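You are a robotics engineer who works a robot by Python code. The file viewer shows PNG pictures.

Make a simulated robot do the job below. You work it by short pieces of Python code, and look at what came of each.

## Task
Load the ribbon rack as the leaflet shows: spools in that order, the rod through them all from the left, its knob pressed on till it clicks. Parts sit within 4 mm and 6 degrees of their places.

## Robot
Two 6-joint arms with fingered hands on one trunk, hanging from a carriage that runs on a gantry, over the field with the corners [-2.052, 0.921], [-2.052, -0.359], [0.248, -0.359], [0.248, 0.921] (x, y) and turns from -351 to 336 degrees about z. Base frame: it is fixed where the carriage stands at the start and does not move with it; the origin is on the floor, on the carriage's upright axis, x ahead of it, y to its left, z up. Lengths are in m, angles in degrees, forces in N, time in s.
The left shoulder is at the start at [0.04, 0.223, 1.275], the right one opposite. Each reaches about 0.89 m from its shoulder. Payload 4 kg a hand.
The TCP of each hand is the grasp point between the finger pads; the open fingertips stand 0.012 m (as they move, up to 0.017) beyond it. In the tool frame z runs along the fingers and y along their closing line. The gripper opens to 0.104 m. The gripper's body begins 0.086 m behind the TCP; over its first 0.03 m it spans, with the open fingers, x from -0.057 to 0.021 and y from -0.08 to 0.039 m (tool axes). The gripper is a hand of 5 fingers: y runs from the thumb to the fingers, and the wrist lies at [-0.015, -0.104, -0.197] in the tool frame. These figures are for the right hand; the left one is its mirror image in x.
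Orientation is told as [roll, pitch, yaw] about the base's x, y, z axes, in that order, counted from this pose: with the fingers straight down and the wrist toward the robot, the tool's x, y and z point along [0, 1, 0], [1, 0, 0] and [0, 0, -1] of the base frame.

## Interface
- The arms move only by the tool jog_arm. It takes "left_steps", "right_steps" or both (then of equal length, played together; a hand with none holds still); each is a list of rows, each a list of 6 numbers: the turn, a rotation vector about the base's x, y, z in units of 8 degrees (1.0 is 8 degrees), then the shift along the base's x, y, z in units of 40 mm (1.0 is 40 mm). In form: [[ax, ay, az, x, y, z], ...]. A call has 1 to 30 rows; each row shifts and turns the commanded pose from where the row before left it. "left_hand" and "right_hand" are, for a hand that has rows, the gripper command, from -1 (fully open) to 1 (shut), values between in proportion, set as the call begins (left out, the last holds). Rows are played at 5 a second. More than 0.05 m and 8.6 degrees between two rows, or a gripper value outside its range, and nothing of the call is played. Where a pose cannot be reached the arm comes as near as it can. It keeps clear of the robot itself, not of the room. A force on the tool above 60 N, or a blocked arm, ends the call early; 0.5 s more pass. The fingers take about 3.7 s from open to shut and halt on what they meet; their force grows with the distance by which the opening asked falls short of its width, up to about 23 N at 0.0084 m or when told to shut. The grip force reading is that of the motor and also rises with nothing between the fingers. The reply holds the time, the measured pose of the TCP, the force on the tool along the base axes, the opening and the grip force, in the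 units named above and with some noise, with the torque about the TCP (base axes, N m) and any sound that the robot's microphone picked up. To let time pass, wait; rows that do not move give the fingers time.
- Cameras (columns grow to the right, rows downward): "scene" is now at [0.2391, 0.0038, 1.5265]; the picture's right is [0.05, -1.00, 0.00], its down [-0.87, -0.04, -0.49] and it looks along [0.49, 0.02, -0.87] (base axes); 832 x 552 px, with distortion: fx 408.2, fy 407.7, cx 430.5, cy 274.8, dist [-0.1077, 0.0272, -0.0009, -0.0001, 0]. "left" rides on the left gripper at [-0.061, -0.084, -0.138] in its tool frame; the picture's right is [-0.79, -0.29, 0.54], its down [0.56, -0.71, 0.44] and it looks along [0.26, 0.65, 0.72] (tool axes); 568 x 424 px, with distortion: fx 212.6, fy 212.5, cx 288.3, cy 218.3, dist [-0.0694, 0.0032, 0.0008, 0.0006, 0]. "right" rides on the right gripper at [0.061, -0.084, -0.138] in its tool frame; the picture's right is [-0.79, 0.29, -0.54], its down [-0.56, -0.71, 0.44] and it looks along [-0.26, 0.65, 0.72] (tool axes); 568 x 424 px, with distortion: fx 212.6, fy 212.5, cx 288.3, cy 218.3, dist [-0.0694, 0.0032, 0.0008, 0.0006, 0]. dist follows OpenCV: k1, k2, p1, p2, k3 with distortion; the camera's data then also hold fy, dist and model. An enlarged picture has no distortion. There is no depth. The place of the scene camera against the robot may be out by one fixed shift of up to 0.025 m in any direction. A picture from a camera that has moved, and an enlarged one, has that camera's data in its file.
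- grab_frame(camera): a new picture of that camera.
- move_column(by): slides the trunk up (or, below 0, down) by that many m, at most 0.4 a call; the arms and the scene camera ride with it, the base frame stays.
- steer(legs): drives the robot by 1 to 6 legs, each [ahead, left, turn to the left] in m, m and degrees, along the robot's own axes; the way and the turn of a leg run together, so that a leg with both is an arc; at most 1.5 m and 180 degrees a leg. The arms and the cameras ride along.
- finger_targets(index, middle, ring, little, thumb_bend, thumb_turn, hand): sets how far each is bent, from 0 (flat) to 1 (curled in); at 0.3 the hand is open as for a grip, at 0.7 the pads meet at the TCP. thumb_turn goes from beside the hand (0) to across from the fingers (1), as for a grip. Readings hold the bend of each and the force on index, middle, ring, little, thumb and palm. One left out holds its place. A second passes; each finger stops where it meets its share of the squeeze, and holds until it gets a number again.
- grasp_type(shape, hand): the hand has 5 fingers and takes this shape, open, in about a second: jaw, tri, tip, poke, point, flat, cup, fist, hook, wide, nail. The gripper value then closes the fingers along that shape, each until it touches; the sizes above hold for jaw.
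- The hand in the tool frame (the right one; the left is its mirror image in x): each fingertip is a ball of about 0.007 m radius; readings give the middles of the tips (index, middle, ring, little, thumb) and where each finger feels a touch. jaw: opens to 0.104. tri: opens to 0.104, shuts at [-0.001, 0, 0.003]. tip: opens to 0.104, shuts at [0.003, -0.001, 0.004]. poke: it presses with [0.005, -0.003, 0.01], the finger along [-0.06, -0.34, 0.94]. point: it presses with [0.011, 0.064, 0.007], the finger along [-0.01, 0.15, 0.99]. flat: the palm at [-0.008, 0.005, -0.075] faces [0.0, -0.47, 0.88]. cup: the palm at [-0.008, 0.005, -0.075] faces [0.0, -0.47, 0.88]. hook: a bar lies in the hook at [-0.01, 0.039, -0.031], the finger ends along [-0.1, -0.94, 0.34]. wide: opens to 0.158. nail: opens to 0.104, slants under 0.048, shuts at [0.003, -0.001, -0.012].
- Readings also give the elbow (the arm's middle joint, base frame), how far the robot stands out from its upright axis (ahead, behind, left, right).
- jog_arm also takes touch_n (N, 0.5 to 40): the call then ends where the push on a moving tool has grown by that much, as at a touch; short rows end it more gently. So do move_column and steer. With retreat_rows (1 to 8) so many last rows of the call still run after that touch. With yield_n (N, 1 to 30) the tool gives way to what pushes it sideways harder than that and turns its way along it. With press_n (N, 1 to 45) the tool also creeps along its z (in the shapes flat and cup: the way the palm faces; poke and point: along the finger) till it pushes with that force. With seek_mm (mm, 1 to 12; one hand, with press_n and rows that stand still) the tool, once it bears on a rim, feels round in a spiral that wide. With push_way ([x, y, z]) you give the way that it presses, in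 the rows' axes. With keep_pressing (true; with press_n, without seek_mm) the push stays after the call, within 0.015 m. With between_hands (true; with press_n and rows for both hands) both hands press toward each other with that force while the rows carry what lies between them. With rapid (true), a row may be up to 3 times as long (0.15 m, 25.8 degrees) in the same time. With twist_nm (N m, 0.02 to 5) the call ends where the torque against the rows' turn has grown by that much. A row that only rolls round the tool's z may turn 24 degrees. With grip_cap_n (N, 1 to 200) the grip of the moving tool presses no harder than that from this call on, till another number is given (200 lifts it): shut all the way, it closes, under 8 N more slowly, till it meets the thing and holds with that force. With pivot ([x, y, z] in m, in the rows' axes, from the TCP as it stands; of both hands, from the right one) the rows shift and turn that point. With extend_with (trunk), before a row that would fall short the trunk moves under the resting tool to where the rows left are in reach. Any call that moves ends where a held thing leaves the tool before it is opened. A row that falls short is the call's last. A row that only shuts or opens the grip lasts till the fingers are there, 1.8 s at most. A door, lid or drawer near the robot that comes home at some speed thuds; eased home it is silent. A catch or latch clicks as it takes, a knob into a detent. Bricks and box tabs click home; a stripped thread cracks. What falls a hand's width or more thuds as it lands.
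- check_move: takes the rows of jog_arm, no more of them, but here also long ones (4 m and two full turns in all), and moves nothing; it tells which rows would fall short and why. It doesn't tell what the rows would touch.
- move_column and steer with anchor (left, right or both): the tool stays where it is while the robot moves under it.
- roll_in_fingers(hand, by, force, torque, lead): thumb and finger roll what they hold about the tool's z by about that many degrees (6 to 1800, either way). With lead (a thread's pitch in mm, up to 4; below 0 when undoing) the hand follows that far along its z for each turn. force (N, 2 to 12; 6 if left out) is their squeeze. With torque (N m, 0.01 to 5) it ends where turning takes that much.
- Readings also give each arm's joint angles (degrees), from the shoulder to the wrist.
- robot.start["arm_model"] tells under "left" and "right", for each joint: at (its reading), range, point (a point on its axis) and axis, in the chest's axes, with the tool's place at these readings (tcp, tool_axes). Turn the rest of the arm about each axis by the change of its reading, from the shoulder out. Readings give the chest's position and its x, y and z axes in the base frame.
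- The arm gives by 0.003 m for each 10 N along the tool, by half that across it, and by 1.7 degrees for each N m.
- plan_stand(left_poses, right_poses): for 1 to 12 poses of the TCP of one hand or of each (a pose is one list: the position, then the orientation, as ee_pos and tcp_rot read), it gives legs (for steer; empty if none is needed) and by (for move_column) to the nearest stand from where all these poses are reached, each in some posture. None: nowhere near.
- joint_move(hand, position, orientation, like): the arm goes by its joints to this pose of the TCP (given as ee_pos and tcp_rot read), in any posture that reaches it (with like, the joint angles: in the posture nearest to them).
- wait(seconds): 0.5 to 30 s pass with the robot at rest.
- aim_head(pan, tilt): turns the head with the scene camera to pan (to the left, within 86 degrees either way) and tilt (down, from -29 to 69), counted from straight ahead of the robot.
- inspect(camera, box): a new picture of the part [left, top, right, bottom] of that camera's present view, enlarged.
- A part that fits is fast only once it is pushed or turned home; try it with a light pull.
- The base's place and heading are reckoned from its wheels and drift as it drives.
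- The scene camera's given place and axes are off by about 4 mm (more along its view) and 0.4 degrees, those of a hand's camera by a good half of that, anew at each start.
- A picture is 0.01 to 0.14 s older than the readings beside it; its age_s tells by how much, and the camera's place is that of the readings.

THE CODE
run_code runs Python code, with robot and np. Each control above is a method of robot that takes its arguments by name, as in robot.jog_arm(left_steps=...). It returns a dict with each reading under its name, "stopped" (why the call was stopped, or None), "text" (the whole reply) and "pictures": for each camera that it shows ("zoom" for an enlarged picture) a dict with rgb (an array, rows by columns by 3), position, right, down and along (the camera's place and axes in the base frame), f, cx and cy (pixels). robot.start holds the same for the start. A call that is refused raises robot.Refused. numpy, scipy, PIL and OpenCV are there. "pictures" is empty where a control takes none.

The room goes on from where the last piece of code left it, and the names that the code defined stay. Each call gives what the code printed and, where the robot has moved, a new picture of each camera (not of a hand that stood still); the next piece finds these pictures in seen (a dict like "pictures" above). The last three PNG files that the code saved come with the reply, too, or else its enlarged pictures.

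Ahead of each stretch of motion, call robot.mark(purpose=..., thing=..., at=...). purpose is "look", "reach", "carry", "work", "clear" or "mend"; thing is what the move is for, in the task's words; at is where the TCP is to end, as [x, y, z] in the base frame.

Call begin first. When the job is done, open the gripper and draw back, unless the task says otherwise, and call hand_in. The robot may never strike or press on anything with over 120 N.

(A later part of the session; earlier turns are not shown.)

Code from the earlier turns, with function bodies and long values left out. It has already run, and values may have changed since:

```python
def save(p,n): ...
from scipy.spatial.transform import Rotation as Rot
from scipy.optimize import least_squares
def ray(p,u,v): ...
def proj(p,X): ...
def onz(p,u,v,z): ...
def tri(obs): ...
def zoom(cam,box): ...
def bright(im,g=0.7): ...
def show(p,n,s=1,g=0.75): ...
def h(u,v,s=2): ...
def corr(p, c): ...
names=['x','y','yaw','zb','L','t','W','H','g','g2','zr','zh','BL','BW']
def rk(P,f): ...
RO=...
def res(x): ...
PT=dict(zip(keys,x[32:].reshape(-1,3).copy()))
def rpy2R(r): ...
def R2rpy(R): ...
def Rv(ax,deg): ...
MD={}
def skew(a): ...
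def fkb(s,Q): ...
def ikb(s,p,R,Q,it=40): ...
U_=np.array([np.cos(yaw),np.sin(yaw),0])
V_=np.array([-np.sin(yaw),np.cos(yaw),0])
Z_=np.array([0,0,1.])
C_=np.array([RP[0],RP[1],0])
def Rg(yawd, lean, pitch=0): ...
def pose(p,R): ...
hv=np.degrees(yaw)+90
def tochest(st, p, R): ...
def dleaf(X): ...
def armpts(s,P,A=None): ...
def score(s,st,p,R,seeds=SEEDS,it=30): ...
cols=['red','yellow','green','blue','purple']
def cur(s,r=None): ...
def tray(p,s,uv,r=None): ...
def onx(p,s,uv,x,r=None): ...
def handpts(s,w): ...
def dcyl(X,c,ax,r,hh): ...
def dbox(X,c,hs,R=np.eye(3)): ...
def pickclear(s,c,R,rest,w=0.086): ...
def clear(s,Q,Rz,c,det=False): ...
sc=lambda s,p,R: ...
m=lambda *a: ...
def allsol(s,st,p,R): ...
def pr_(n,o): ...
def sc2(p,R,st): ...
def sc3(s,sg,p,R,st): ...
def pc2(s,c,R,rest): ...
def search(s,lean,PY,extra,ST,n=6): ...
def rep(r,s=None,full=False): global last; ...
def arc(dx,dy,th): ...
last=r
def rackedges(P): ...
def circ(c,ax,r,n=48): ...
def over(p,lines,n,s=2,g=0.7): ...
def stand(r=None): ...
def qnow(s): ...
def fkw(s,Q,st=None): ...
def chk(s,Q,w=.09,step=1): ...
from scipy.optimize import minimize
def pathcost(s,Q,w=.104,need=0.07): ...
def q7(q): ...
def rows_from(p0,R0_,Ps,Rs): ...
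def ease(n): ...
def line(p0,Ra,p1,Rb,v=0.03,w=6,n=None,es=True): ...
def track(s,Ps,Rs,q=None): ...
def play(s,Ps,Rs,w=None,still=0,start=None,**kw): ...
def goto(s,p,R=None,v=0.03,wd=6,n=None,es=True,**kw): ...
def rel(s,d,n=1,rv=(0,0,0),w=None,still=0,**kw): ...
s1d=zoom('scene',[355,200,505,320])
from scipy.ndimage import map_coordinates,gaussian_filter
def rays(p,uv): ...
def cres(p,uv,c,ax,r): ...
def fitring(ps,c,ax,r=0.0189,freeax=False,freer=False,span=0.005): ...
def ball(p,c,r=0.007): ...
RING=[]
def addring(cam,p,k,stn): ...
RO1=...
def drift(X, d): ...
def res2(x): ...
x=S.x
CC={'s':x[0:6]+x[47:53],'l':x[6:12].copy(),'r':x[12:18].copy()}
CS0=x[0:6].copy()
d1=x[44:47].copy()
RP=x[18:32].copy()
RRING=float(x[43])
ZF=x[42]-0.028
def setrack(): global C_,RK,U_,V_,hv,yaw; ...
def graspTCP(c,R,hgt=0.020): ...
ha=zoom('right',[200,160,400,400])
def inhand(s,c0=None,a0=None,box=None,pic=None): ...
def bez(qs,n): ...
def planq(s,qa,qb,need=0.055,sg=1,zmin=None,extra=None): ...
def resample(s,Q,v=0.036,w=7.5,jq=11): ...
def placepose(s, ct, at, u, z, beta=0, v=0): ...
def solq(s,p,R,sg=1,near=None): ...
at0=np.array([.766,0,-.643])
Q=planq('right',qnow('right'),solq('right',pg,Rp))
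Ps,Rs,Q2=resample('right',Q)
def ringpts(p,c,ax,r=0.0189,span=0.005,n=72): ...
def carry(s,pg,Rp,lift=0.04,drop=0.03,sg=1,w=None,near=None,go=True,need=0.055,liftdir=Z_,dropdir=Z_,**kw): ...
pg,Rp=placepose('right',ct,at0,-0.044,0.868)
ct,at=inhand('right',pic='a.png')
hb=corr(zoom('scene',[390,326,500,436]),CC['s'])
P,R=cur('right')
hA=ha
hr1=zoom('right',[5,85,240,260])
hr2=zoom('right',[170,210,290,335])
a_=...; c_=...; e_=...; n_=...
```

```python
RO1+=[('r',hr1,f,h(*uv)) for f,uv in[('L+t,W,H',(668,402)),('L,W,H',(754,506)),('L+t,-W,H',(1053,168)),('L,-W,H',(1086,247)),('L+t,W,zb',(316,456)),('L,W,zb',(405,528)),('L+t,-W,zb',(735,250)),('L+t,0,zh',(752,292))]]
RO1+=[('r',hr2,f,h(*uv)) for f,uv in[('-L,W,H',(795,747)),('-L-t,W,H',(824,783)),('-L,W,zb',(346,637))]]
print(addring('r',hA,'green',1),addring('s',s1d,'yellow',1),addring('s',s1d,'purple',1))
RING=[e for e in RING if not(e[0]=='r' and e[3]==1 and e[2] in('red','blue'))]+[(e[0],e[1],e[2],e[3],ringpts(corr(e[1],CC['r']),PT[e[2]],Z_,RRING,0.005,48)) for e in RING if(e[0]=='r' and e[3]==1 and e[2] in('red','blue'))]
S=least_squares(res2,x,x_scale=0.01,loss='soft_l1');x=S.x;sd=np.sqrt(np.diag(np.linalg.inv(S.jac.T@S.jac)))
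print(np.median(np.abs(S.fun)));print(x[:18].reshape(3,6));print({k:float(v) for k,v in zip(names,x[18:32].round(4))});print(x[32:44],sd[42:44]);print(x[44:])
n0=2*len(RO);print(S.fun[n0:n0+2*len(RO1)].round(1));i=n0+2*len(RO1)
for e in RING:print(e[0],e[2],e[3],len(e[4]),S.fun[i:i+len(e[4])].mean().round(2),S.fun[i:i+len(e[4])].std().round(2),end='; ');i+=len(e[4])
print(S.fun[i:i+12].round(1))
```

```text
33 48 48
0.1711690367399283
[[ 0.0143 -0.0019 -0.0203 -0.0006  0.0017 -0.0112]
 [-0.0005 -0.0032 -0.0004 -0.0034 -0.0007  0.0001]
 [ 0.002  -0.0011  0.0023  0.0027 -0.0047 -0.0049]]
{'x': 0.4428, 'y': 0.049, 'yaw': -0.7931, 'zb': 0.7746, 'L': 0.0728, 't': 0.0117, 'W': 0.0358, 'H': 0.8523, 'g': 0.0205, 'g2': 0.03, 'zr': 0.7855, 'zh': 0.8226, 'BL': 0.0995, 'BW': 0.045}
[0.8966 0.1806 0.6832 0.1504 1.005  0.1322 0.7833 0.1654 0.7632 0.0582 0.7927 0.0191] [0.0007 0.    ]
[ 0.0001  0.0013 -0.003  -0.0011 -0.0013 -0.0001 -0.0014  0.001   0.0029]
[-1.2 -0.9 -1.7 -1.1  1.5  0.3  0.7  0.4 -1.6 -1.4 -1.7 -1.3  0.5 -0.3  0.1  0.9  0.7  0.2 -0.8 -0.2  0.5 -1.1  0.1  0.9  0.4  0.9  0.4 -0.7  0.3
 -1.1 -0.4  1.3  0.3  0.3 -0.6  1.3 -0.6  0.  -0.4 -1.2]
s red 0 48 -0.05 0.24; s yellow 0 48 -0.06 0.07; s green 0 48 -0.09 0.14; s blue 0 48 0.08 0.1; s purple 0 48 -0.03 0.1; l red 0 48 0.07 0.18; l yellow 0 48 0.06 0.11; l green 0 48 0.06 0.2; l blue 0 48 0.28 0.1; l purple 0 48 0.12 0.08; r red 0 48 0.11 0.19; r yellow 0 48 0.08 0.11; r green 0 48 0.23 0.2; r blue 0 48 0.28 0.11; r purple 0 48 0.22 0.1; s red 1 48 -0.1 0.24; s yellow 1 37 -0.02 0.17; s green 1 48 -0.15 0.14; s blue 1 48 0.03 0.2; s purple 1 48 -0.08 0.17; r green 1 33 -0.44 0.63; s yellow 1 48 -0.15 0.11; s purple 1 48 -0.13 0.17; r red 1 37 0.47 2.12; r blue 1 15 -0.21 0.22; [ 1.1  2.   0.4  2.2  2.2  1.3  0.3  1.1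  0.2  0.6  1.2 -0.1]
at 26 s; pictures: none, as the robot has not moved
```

```python
def usefit():
    global CC,CS0,d1,RP,RRING,ZF
    CC={'s':x[0:6]+x[47:53],'l':x[6:12].copy(),'r':x[12:18].copy()};CS0=x[0:6].copy();d1=x[44:47].copy()
    RP=x[18:32].copy();RP[:2]=drift(np.r_[RP[:2],0],d1)[:2];RP[2]+=d1[2]
    for k,xy in zip(cols,x[32:42].reshape(5,2)):PT[k]=drift(np.r_[xy,x[42]],d1)
    RRING=float(x[43]);ZF=x[42]-0.028;setrack()
usefit()
print('red at grip',fitring([corr(hA,CC['r'])],PT['red'],Z_,RRING,freeax=True))
def W(u,v,z):return C_+u*U_+v*V_+np.array([0,0,z])
def rkc(X):return RK.T@(X-C_)
Rp=Rg(hv-180,-40)
robot.mark(purpose='mend',thing='red spool',at=[float(v) for v in W(-0.028,-0.010,0.810)])
play('right',[W(-0.028,-0.002,0.871),W(-0.010,-0.006,0.864),W(0.002,-0.009,0.848),W(0.004,-0.010,0.828),W(0.003,-0.010,0.815),W(0.0,-0.010,0.811)],[Rp]*6,w=0.0)
goto('right',W(-0.028,-0.010,0.810),Rp,n=8,es=False,touch_n=3)
print(rkc(cur('right')[0]),last.get('right_touch'))
hb=corr(zoom('scene',[390,326,500,436]),CC['s']);over(hb,rackedges(RP),'b.png')
hr2=corr(zoom('right',[150,150,350,380]),CC['r']);over(hr2,rackedges(RP),'a.png')
```

```text
red at grip (array([0.8968, 0.178 , 0.7918]), array([-0.007 , -0.0025,  1.    ]), np.float64(0.019129227924647545), [72], 1.9140351723146223e-05)
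t 27.9 stopped None
right ee_pos=[0.4369, 0.0433, 0.8107] tcp_rot=[-40.0, 0.0, -135.3] force=[0.2, 0.1, -0.2] moment=[0.0, 0.0, 0.01] grip_width=0.0 finger forces=[0.0, 0.0, 0.0, 0.0, 0.1, 0.1] joint angles=[-31.3, 21.6, 0.0, 89.0, -110.3, 85.1, -1.9]
   right joints allow a turn about the tool's z of: [190.0, -80.0]
t 29.9 stopped None
right ee_pos=[0.4166, 0.0625, 0.8079] tcp_rot=[-40.0, -0.1, -136.0] force=[0.6, -0.4, -0.4] moment=[0.0, 0.0, 0.0] grip_width=0.0 finger forces=[0.1, 2.2, 0.1, 0.0, 0.1, 0.1] joint angles=[-29.3, 17.8, 0.0, 89.0, -114.0, 86.0, 0.0]
   right_touch: [-, [-0.0093, -0.0008, 0.0074], -, -, -]
   right joints allow a turn about the tool's z of: [180.0, -70.0]
[-0.0278 -0.01    0.8079] [None, [-0.0093, -0.0008, 0.0074], None, None, None]
at 30 s; pictures: scene, right, b.png, a.png
```

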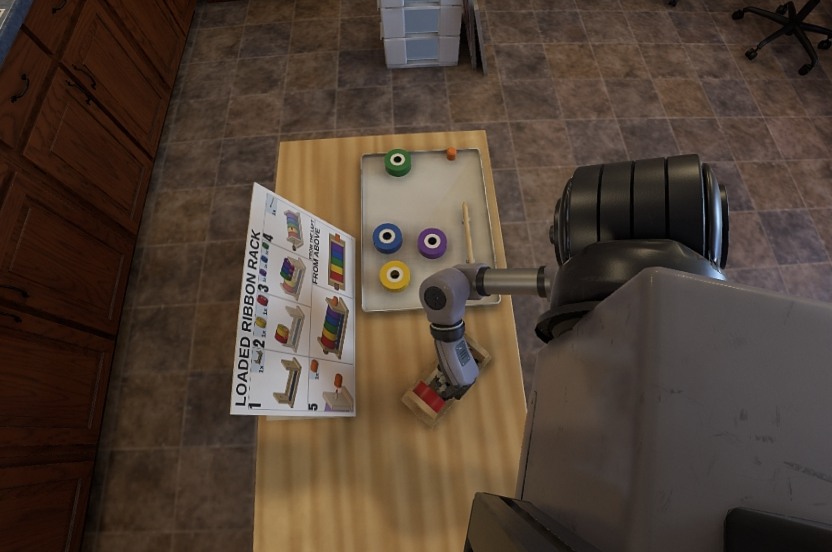

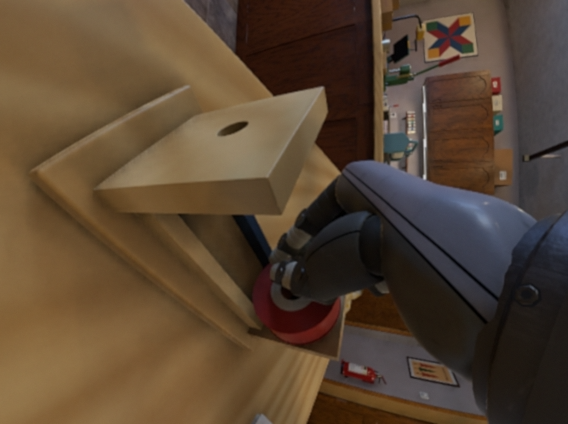

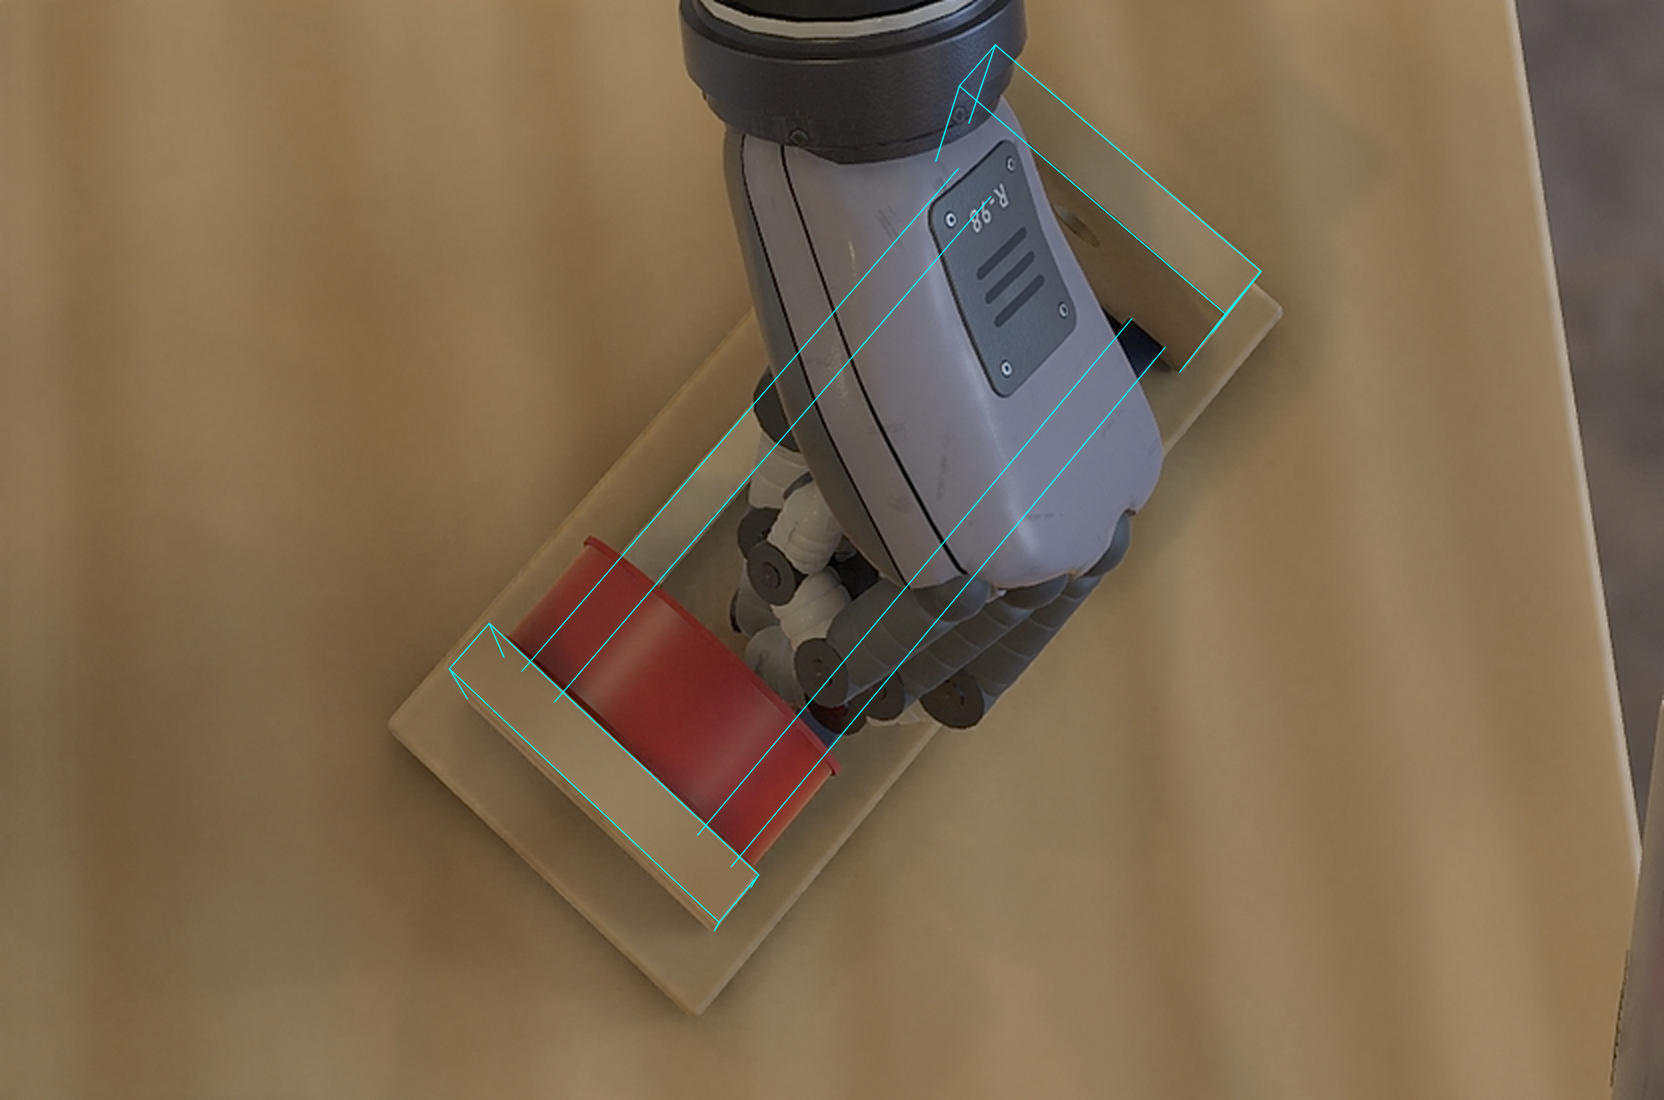

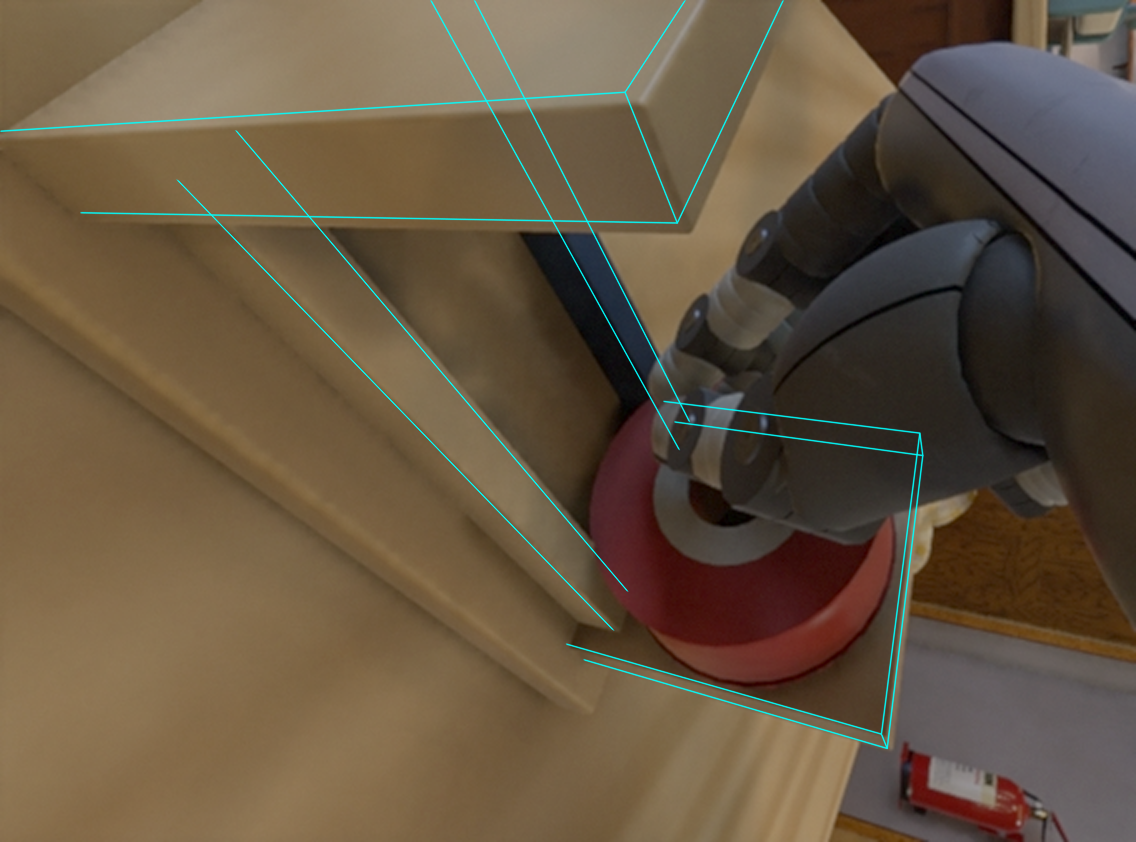

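```python
robot.mark(purpose='clear',thing='red spool',at=[float(v) for v in W(-0.012,-0.004,0.875)])
play('right',[W(-0.024,-0.010,0.810),W(-0.017,-0.009,0.822),W(-0.013,-0.006,0.85),W(-0.012,-0.004,0.875)],[Rp]*4)
def seat(s,u,pic=None,sg=1,z=0.814):
    p0=corr(robot.grab_frame(camera=s)['pictures'][s],CC[s[0]]);uv=proj(p0,circ(W(u,0,z),U_,.04));lo=np.maximum(uv.min(0),0);hi=np.minimum(uv.max(0),[567,423])
    p=corr(zoom(s,[*lo,*hi]),CC[s[0]]);c,a,_,n,e=fitring([p],W(u,0,z),sg*U_,RRING,freeax=True,span=0.007)
    print('face',rkc(c),'axis',RK.T@a,n,round(e*1e3,3))
    if pic:over(p,rackedges(RP)+[circ(c,a,.035),circ(c,a,.0108),circ(c-.028*a,a,.035)],pic)
    return c,a
seat('right',-0.045,'a.png')
hr3=corr(zoom('right',[20,90,300,360]),CC['r']);over(hr3,rackedges(RP),'b.png')
for y in(-8,-4,0,4):pr_(y,[o for o in allsol('right',stand(),graspTCP('yellow',Rg(y,45),0.017),Rg(y,45)) if o[0][4]>0])
```

```text
t 31.2 stopped None
right ee_pos=[0.4299, 0.0548, 0.8803] tcp_rot=[-39.9, -0.1, -135.5] force=[-0.2, -0.1, -0.3] moment=[0.02, -0.01, 0.03] grip_width=0.0 finger forces=[0.1, 0.0, 0.1, 0.1, 0.0, 0.0] joint angles=[-34.2, 25.9, 0.0, 103.5, -107.0, 87.3, 10.0]
   right joints allow a turn about the tool's z of: [180.0, -80.0]
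face [-0.0467 -0.0007  0.8137] axis [ 1.     -0.0001  0.0038] [72] 0.026
   -8 [-32, 17, 98, 132, 37, -36] m32 c-3
   -4 [-32, 19, 98, 133, 33, -37] m31 c5
   0 [-33, 21, 97, 134, 30, -38] m30 c16
   4 [-33, 23, 96, 135, 26, -39] m29 c28
at 31 s; pictures: scene, right, a.png, b.png
```

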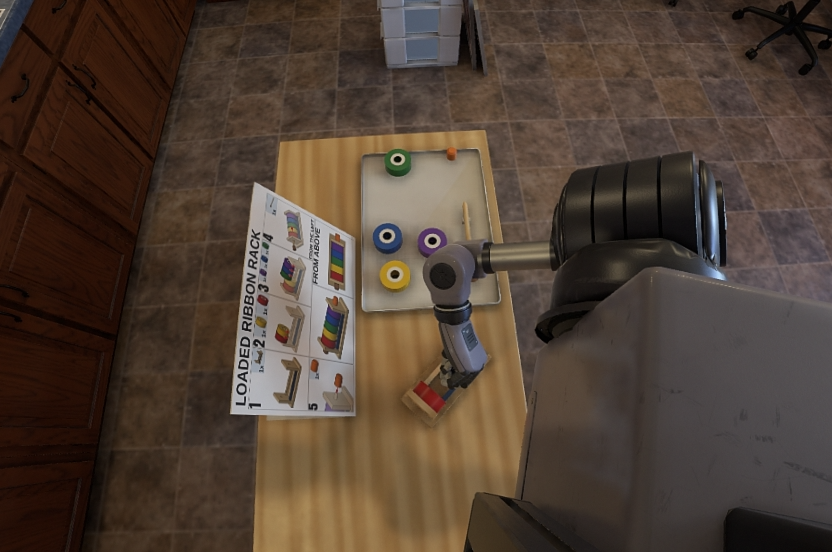

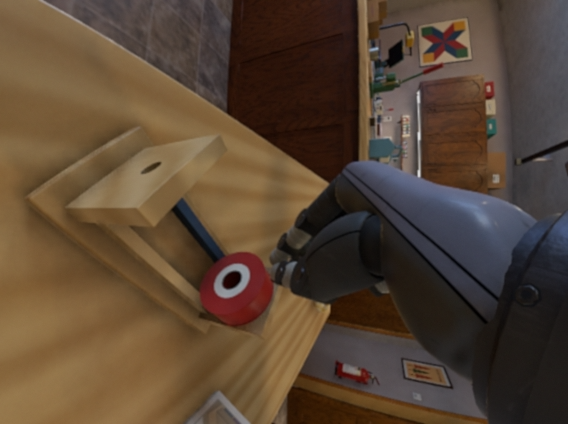

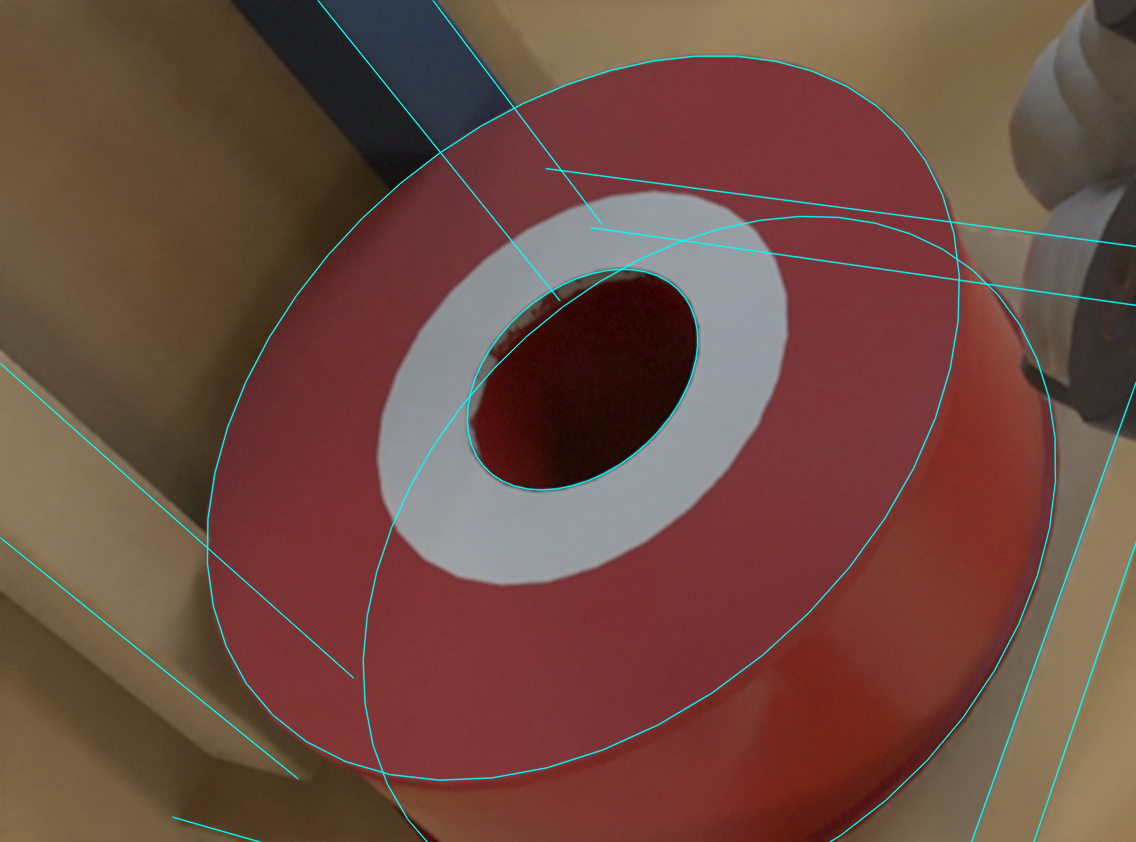

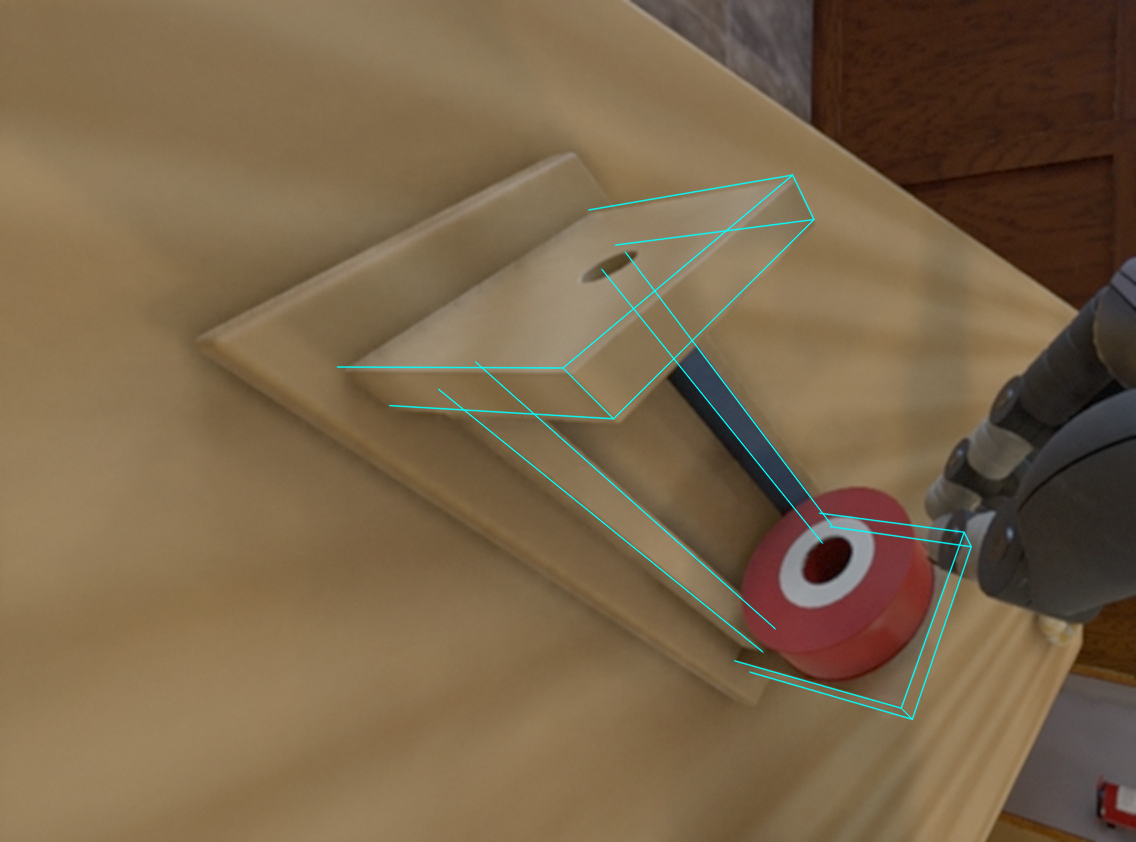

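```python
r=robot.grab_frame(camera='right');print([k for k in r], r['pictures']['right']['position'], seen['right']['position'])
def handpts(s,w):
    f=(0.104-w)/0.034
    def L(a,b): return np.array(a)*(1-f)+np.array(b)*f
    ch=[([[.010,.020,-.080],L([.0105,.047,-.039],[.01,.048,-.040]),L([.011,.054,-.014],[.0097,.049,-.013]),L([.011,.058,.0025],[.0095,.042,.0045])],[.012,.009,.008,.007]),
        ([[-.010,.028,-.076],L([-.01,.061,-.040],[-.01,.058,-.038]),L([-.01,.065,-.013],[-.01,.054,-.011]),L([-.01,.059,.004],[-.01,.042,.0045])],[.012,.009,.008,.007]),
        ([[.003,-.02,-.09],L([.002,-.031,-.068],[.002,-.03,-.068]),L([0,-.042,-.047],[0,-.042,-.047]),L([0,-.054,-.018],[0,-.047,-.016]),L([0,-.06,.002],[0,-.042,.003])],[.018,.019,.012,.01,.008]),
        ([[-.03,.024,-.08],[-.03,.012,-.036],[-.028,-.012,-.04],[-.026,-.007,-.058]],[.012,.009,.008,.007]),
        ([[-.048,.017,-.084],[-.046,.006,-.046],[-.044,-.013,-.05]],[.011,.009,.008]),
        ([[.008,.02,-.082],[.008,-.06,-.125]],[.013,.016]),([[-.045,.017,-.085],[-.042,-.06,-.125]],[.013,.016]),
        ([[-.015,-.06,-.13],[-.015,-.104,-.197]],[.033,.036]),([[.061,-.084,-.138],[.066,-.097,-.152]],[.016,.016])]
    P=[];r=[]
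    for pts,rs in ch:
        for i in range(len(pts)-1):
            for t in np.linspace(0,1,5):
                P.append(np.array(pts[i])*(1-t)+np.array(pts[i+1])*t);r.append(rs[i]*(1-t)+rs[i+1]*t)
    P=np.array(P);
    if s=='left':P[:,0]*=-1
    return P,np.array(r)
Ry=Rg(3,45);print(pickclear('right','yellow',Ry,cols[2:],0.084))
def graspTCP(c,R,hgt=0.018):
    f=R[:,2].copy();f[2]=0;f/=np.linalg.norm(f)
    return np.r_[PT[c][:2],ZF+hgt]-0.0015*f
g=graspTCP('yellow',Ry)
robot.mark(purpose='reach',thing='yellow spool',at=[float(v) for v in g])
carry('right',g+[0,0,0.036],Ry,lift=0,drop=0.025,w=0.084);print(g)
def lookflat(s,c,pic=None):
    p0=corr(robot.grab_frame(camera=s)['pictures'][s],CC[s[0]]);uv=proj(p0,circ(PT[c],Z_,.06));lo=np.maximum(uv.min(0)-[0,25],0);hi=np.minimum(uv.max(0),[567,423])
    p=corr(zoom(s,[*lo,*hi]),CC[s[0]]);cc,a,_,n,e=fitring([p],PT[c],Z_,RRING,span=0.006)
    print(c,'seen',cc,'model',PT[c],n,round(e*1e3,3))
    if pic:over(p,[circ(cc,a,.035),circ(cc,a,.0108)],pic)
    return cc
cy=lookflat('right','yellow','a.png')
show(zoom('scene',[350,215,510,375]),'b.png',2)
```

```text
['stopped', 'text', 'taken', 'pictures'] [0.5851 0.018  0.9455] [0.5851 0.018  0.9455]
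('blue', np.float64(0.00994999536253574))
   goal [-39, 30, 110, 145, 36, -43] m19 c67
plan cost 0.935 clear [-17   2  29  67  74  70  64  60  59  57  46  26   5] 
 [[0.431, 0.055, 0.879], [0.499, 0.102, 0.91], [0.586, 0.122, 0.912], [0.631, 0.118, 0.906], [0.649, 0.123, 0.903], [0.665, 0.139, 0.885], [0.684, 0.149, 0.844]]
rows 28 k 1.24
t 37.5 stopped None
right ee_pos=[0.6842, 0.1494, 0.8146] tcp_rot=[44.8, 0.1, 2.9] force=[0.6, -0.3, 0.1] moment=[0.03, 0.02, 0.0] grip_width=0.0843 finger forces=[0.1, 0.0, 0.0, 0.0, 0.0, 0.1] joint angles=[-35.8, 26.5, 0.0, 103.6, 141.8, 31.7, -42.7]
   right joints allow a turn about the tool's z of: [20.0, -20.0]
[0.6839 0.1489 0.7827]
yellow seen [0.6836 0.1472 0.7905] model [0.6839 0.1504 0.7927] [45] 0.022
at 38 s; pictures: scene, right, a.png, b.png
```

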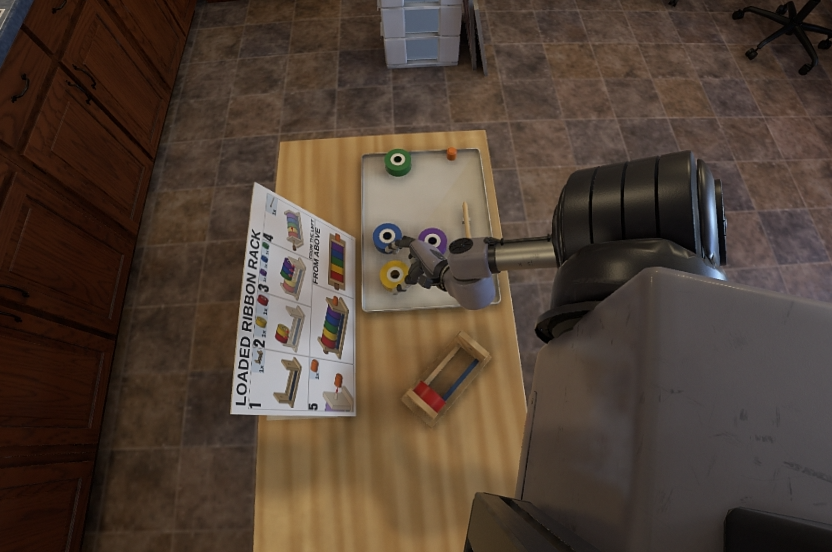

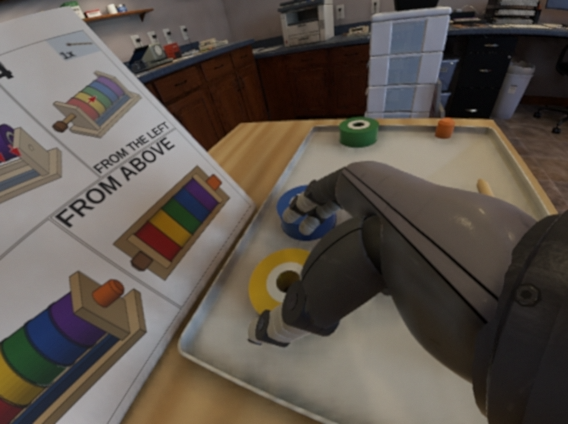

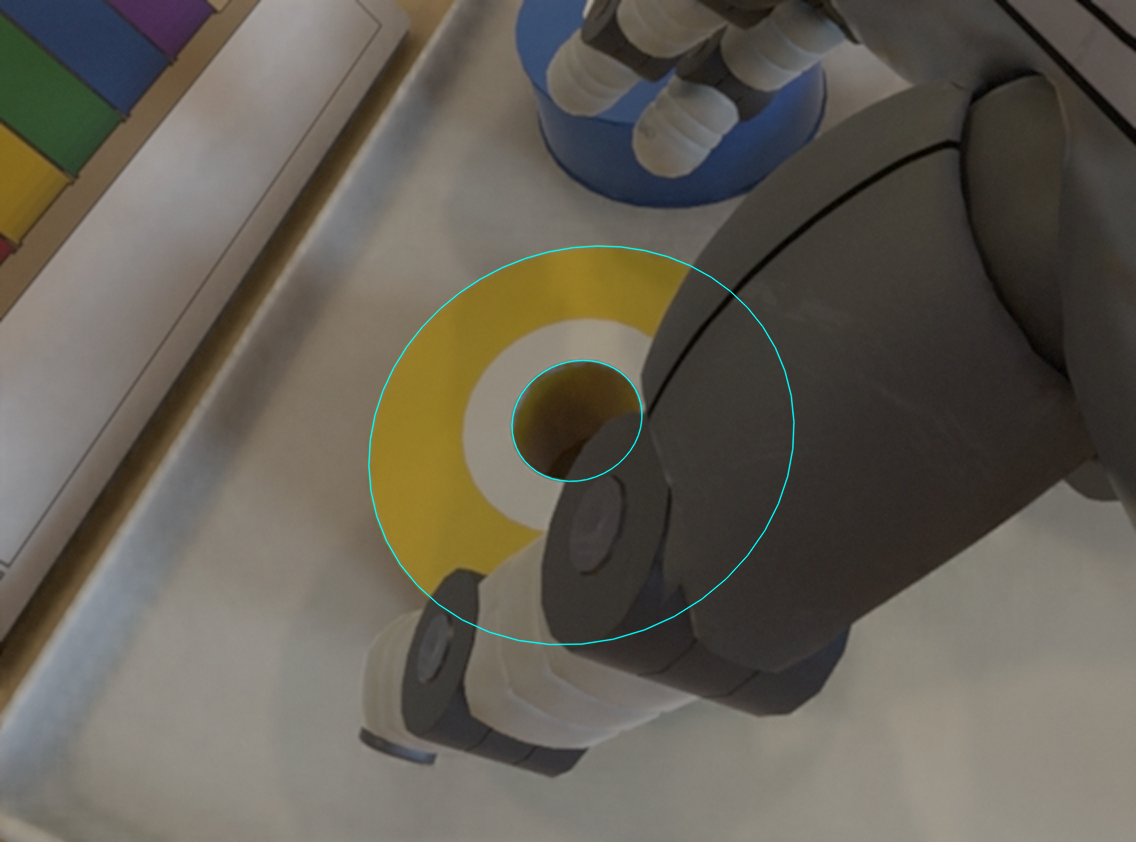

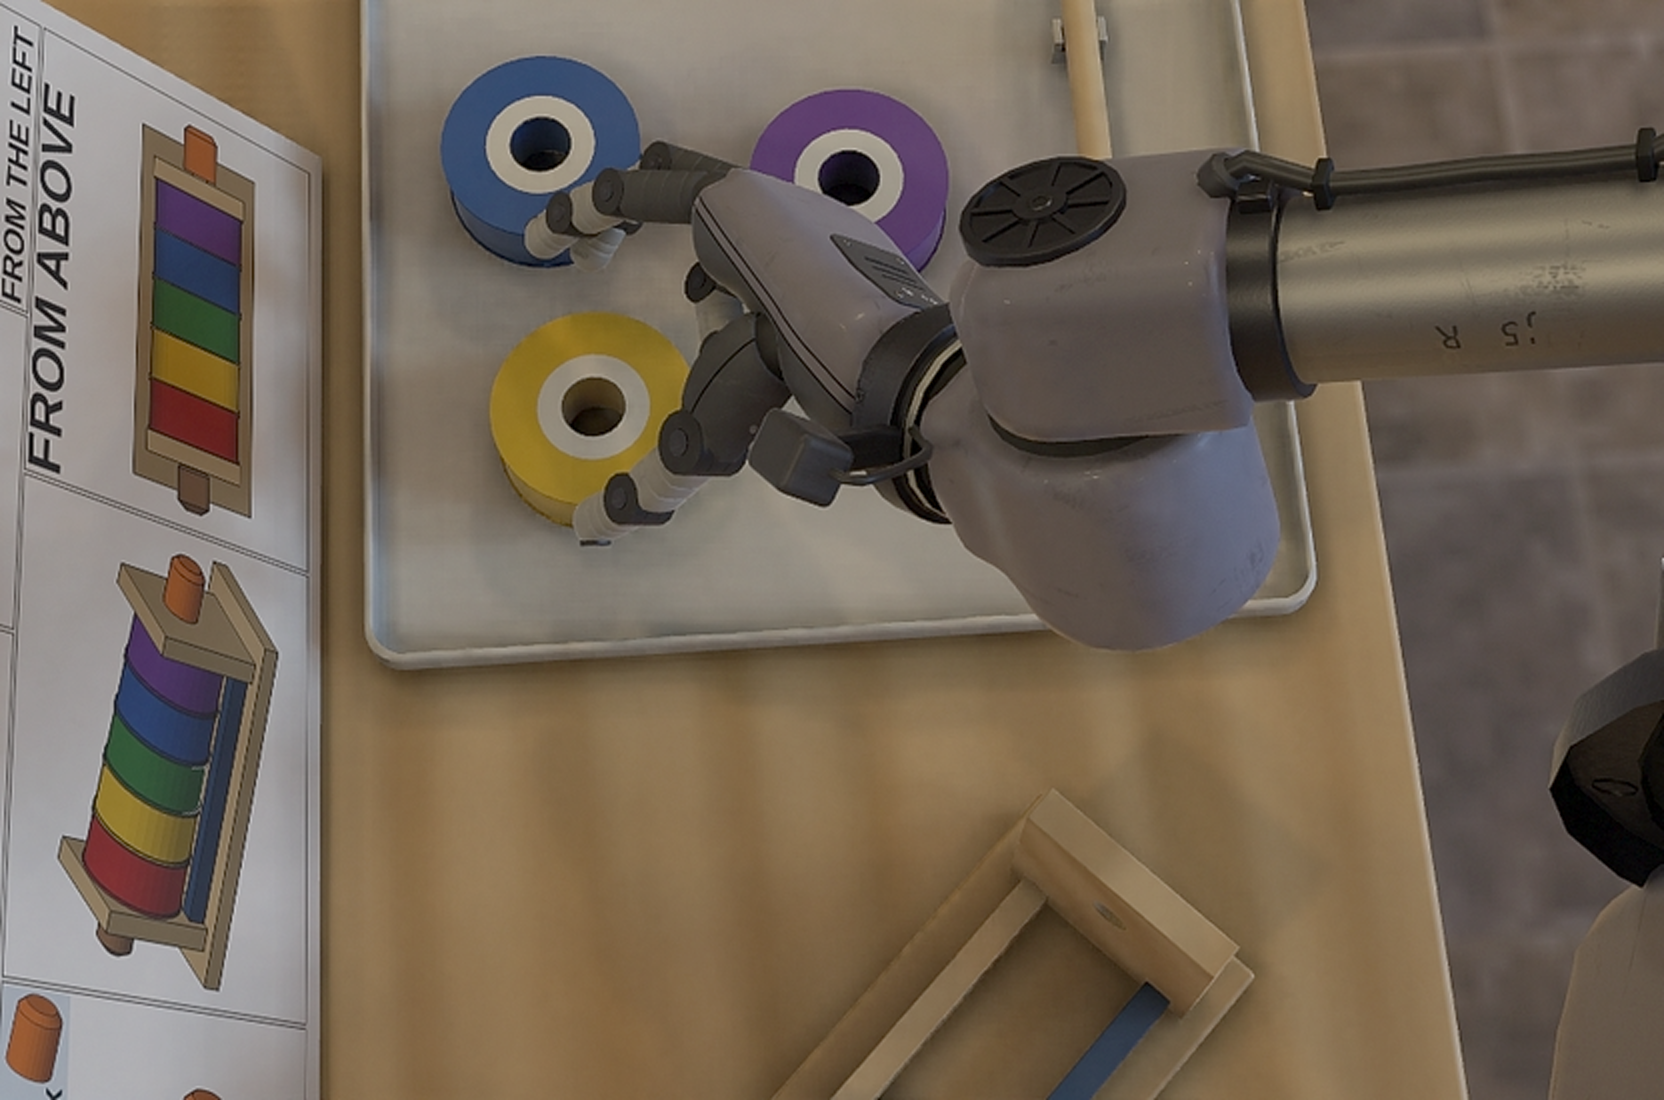

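```python
CMD={'right':(cur('right')[0]+[-0.0002,-0.0003,0.0009],Ry),'left':cur('left')}
def jog(s,rows,w=None,**kw):
    a={s+'_steps':rows}
    if w is not None:a[s+'_hand']=float(np.clip(1-2*w/0.104,-1,1))
    r=rep(robot.jog_arm(**a,**kw),s);p,R=CMD[s]
    for row in rows:p=p+np.array(row[3:])*0.04;R=Rot.from_rotvec(np.radians(8*np.array(row[:3]))).as_matrix()@R
    CMD[s]=(p,R) if r['stopped'] is None and 'press_n' not in kw and 'yield_n' not in kw else cur(s)
    print('   lag mm',((cur(s)[0]-p)*1000).round(1),'deg',np.degrees(Rot.from_matrix(cur(s)[1]@R.T).as_rotvec()).round(1));return r
def play(s,Ps,Rs,w=None,still=0,**kw):
    Q,e=track(s,Ps,Rs);assert e<0.002,('ik',e)
    return jog(s,rows_from(*CMD[s],Ps,Rs)+[[0.]*6]*still,w,**kw)
def goto(s,p,R=None,v=0.03,wd=6,n=None,es=True,**kw):
    p0,Ra=CMD[s];return play(s,*line(p0,Ra,np.array(p,float),Ra if R is None else R,v,wd,n,es),**kw)
def rel(s,d,n=1,rv=(0,0,0),w=None,still=0,**kw):
    return jog(s,[[float(x) for x in np.r_[np.array(rv)/8/n,np.array(d)/0.04/n]]]*n+[[0.]*6]*still,w,**kw)
PT['yellow']=np.array([0.6837,0.1478,0.790]);ZF=0.762
g=graspTCP('yellow',Ry,0.0178)
goto('right',g,Ry,n=7,es=False,touch_n=2.5)
cy=lookflat('right','yellow','a.png')
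```

```text
t 39.7 stopped stopped in row 7 (right hand): the force on the tool changed by as much as was asked; the commanded pose now lies on the row's line, as far along as the tool got
right ee_pos=[0.6853, 0.146, 0.7828] tcp_rot=[44.7, 0.0, 2.9] force=[0.6, 0.0, 0.5] moment=[0.0, -0.09, 0.01] grip_width=0.0838 finger forces=[0.0, 0.9, 0.0, 0.0, 0.1, 0.0] joint angles=[-32.9, 22.8, 0.0, 96.6, 135.6, 27.3, -39.6]
   right_touch: [-, [-0.0145, 0.0499, 0.0117], -, -, -]
   right joints allow a turn about the tool's z of: [20.0, -20.0]
   stopped in row 7 (right hand): the force on the tool changed by as much as was asked; the commanded pose now lies on the row's line, as far along as the tool got
   lag mm [ 1.5 -0.3  3. ] deg [-0.3 -0.  -0.1]
yellow seen [0.6831 0.1483 0.7916] model [0.6837 0.1478 0.79  ] [72] 0.03
at 40 s; pictures: scene, right, a.png
```

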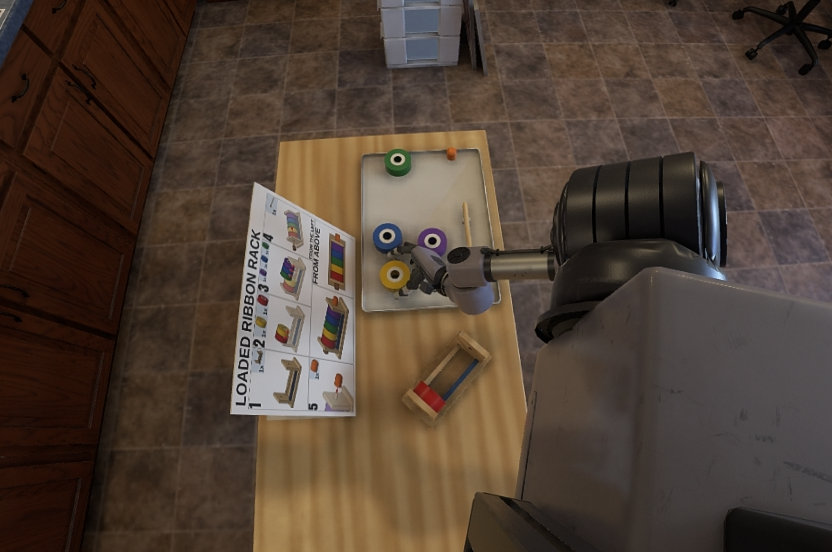

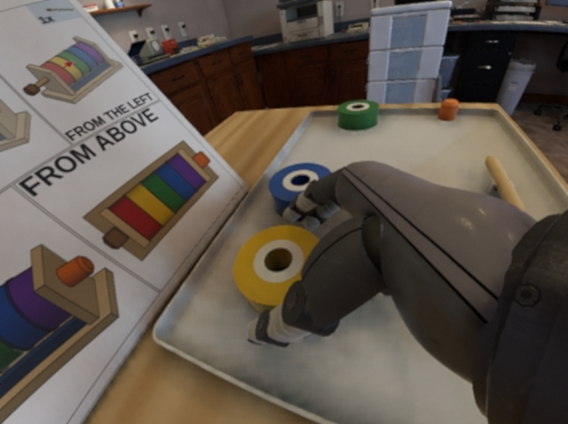

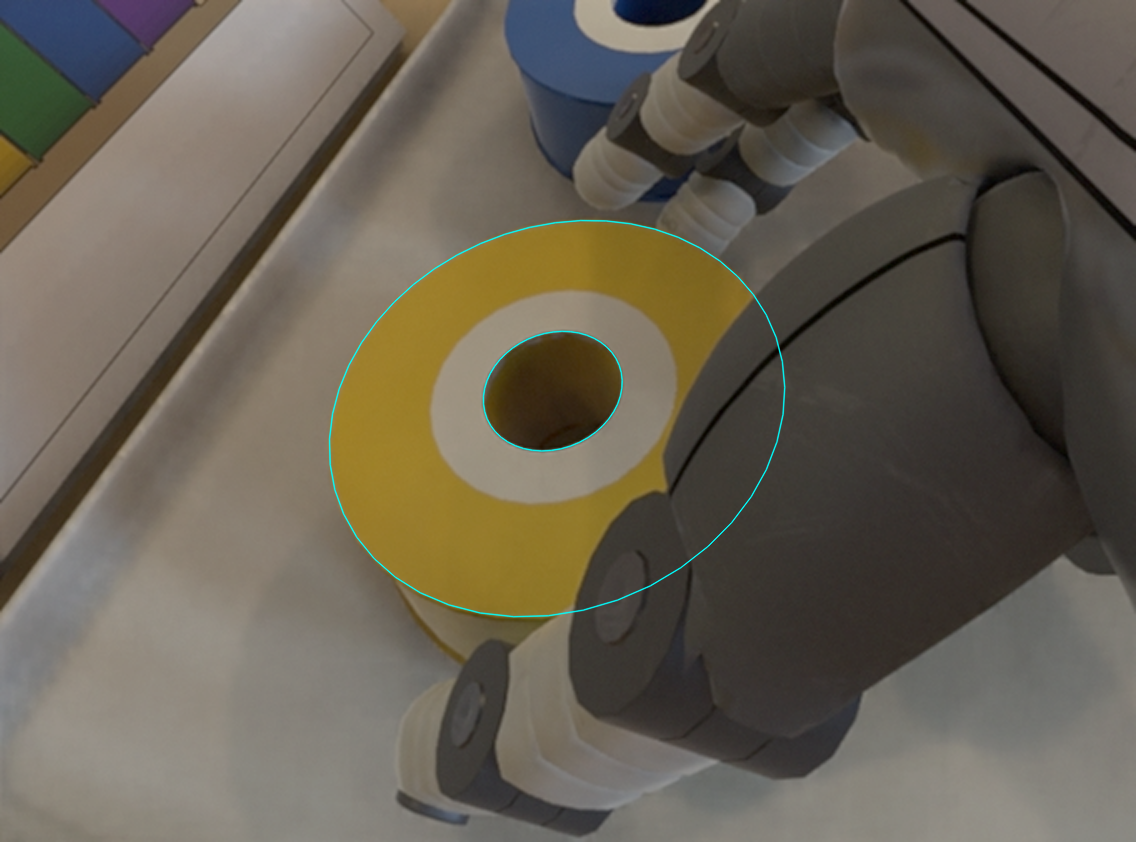

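```python
ZF=0.7643
A45=np.array([.7071,0,-.7071]);C45=0.009*A45+0.0015*np.array([.7071,0,.7071])
rel('right',[-0.001,0.0013,0.0006],w=0.078)
rel('right',[0,0,0],w=0.0,grip_cap_n=8);print(last['right_fingertips'])
ct,at=inhand('right',C45,A45)
robot.mark(purpose='carry',thing='yellow spool',at=[float(v) for v in W(-0.027,0,0.815)])
P,R=CMD['right'];play('right',[P+[0,0,z] for z in(.004,.014,.03,.045)],[R]*4);print(last['right_fingertips'])
ct,at=inhand('right',ct,at,pic='a.png')
```

```text
t 40.3 stopped None
right ee_pos=[0.6832, 0.1474, 0.7821] tcp_rot=[44.7, 0.0, 2.9] force=[-0.2, 0.7, 0.1] moment=[0.02, -0.01, 0.0] grip_width=0.0794 finger forces=[0.0, 0.2, 0.0, 0.0, 0.1, 0.1] joint angles=[-32.8, 22.7, 0.0, 96.7, 135.8, 27.3, -39.9]
   right joints allow a turn about the tool's z of: [20.0, -20.0]
   lag mm [-1.1  0.1 -1.3] deg [0. 0. 0.]
t 41.4 stopped None
right ee_pos=[0.6831, 0.1473, 0.7819] tcp_rot=[44.7, 0.0, 2.9] force=[-0.5, -0.6, 0.4] moment=[0.03, -0.01, 0.02] grip_width=0.0674 finger forces=[1.8, 4.7, 0.0, 0.0, 5.7, 0.0] joint angles=[-32.8, 22.7, 0.0, 96.6, 135.8, 27.3, -39.9]
   left_mean force: [-0.02, 0.27, 0.25]
   right_mean force: [0.29, 0.01, 0.69]
   right_touch: [[0.0092, 0.0338, 0.004], [-0.0103, 0.0352, 0.0047], -, -, [0.0008, -0.034, 0.0039]]
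   right joints allow a turn about the tool's z of: [20.0, -20.0]
   lag mm [-1.2  0.  -1.5] deg [0. 0. 0.]
[[0.0087, 0.0407, 0.0035], [-0.0106, 0.0404, 0.0037], [-0.0264, -0.0063, -0.0616], [-0.0417, -0.009, -0.0682], [0.0003, -0.0399, 0.0042]]
face ctr [ 0.0077  0.0037 -0.0055] axis [ 0.6993 -0.0027 -0.7148] theta 44.4 [72] 0.028 world [0.6868 0.1491 0.7913] [-0.0024 -0.0059  1.    ]
t 42.7 stopped None
right ee_pos=[0.6831, 0.1493, 0.8275] tcp_rot=[44.6, 0.0, 3.0] force=[0.7, 0.1, -0.2] moment=[-0.03, -0.01, -0.01] grip_width=0.0643 finger forces=[1.7, 4.4, 0.0, 0.0, 6.0, 0.1] joint angles=[-37.3, 28.0, 0.0, 106.9, 143.6, 33.9, -43.5]
   right_touch: [[0.0089, 0.0357, 0.004], [-0.0094, 0.0353, 0.0047], -, -, [-0.0004, -0.034, 0.0045]]
   right joints allow a turn about the tool's z of: [20.0, -30.0]
   lag mm [-1.2  2.  -0.9] deg [-0.1 -0.   0.1]
[[0.0087, 0.0407, 0.0035], [-0.0106, 0.0404, 0.0037], [-0.0259, -0.0049, -0.0658], [-0.0434, -0.0083, -0.0697], [0.0004, -0.0395, 0.0034]]
face ctr [ 0.0068  0.0025 -0.0068] axis [ 0.6848  0.0011 -0.7288] theta 43.2 [69] 0.024 world [0.6856 0.1494 0.8371] [ 0.0024 -0.024   0.9997]
at 43 s; pictures: scene, right, a.png
```

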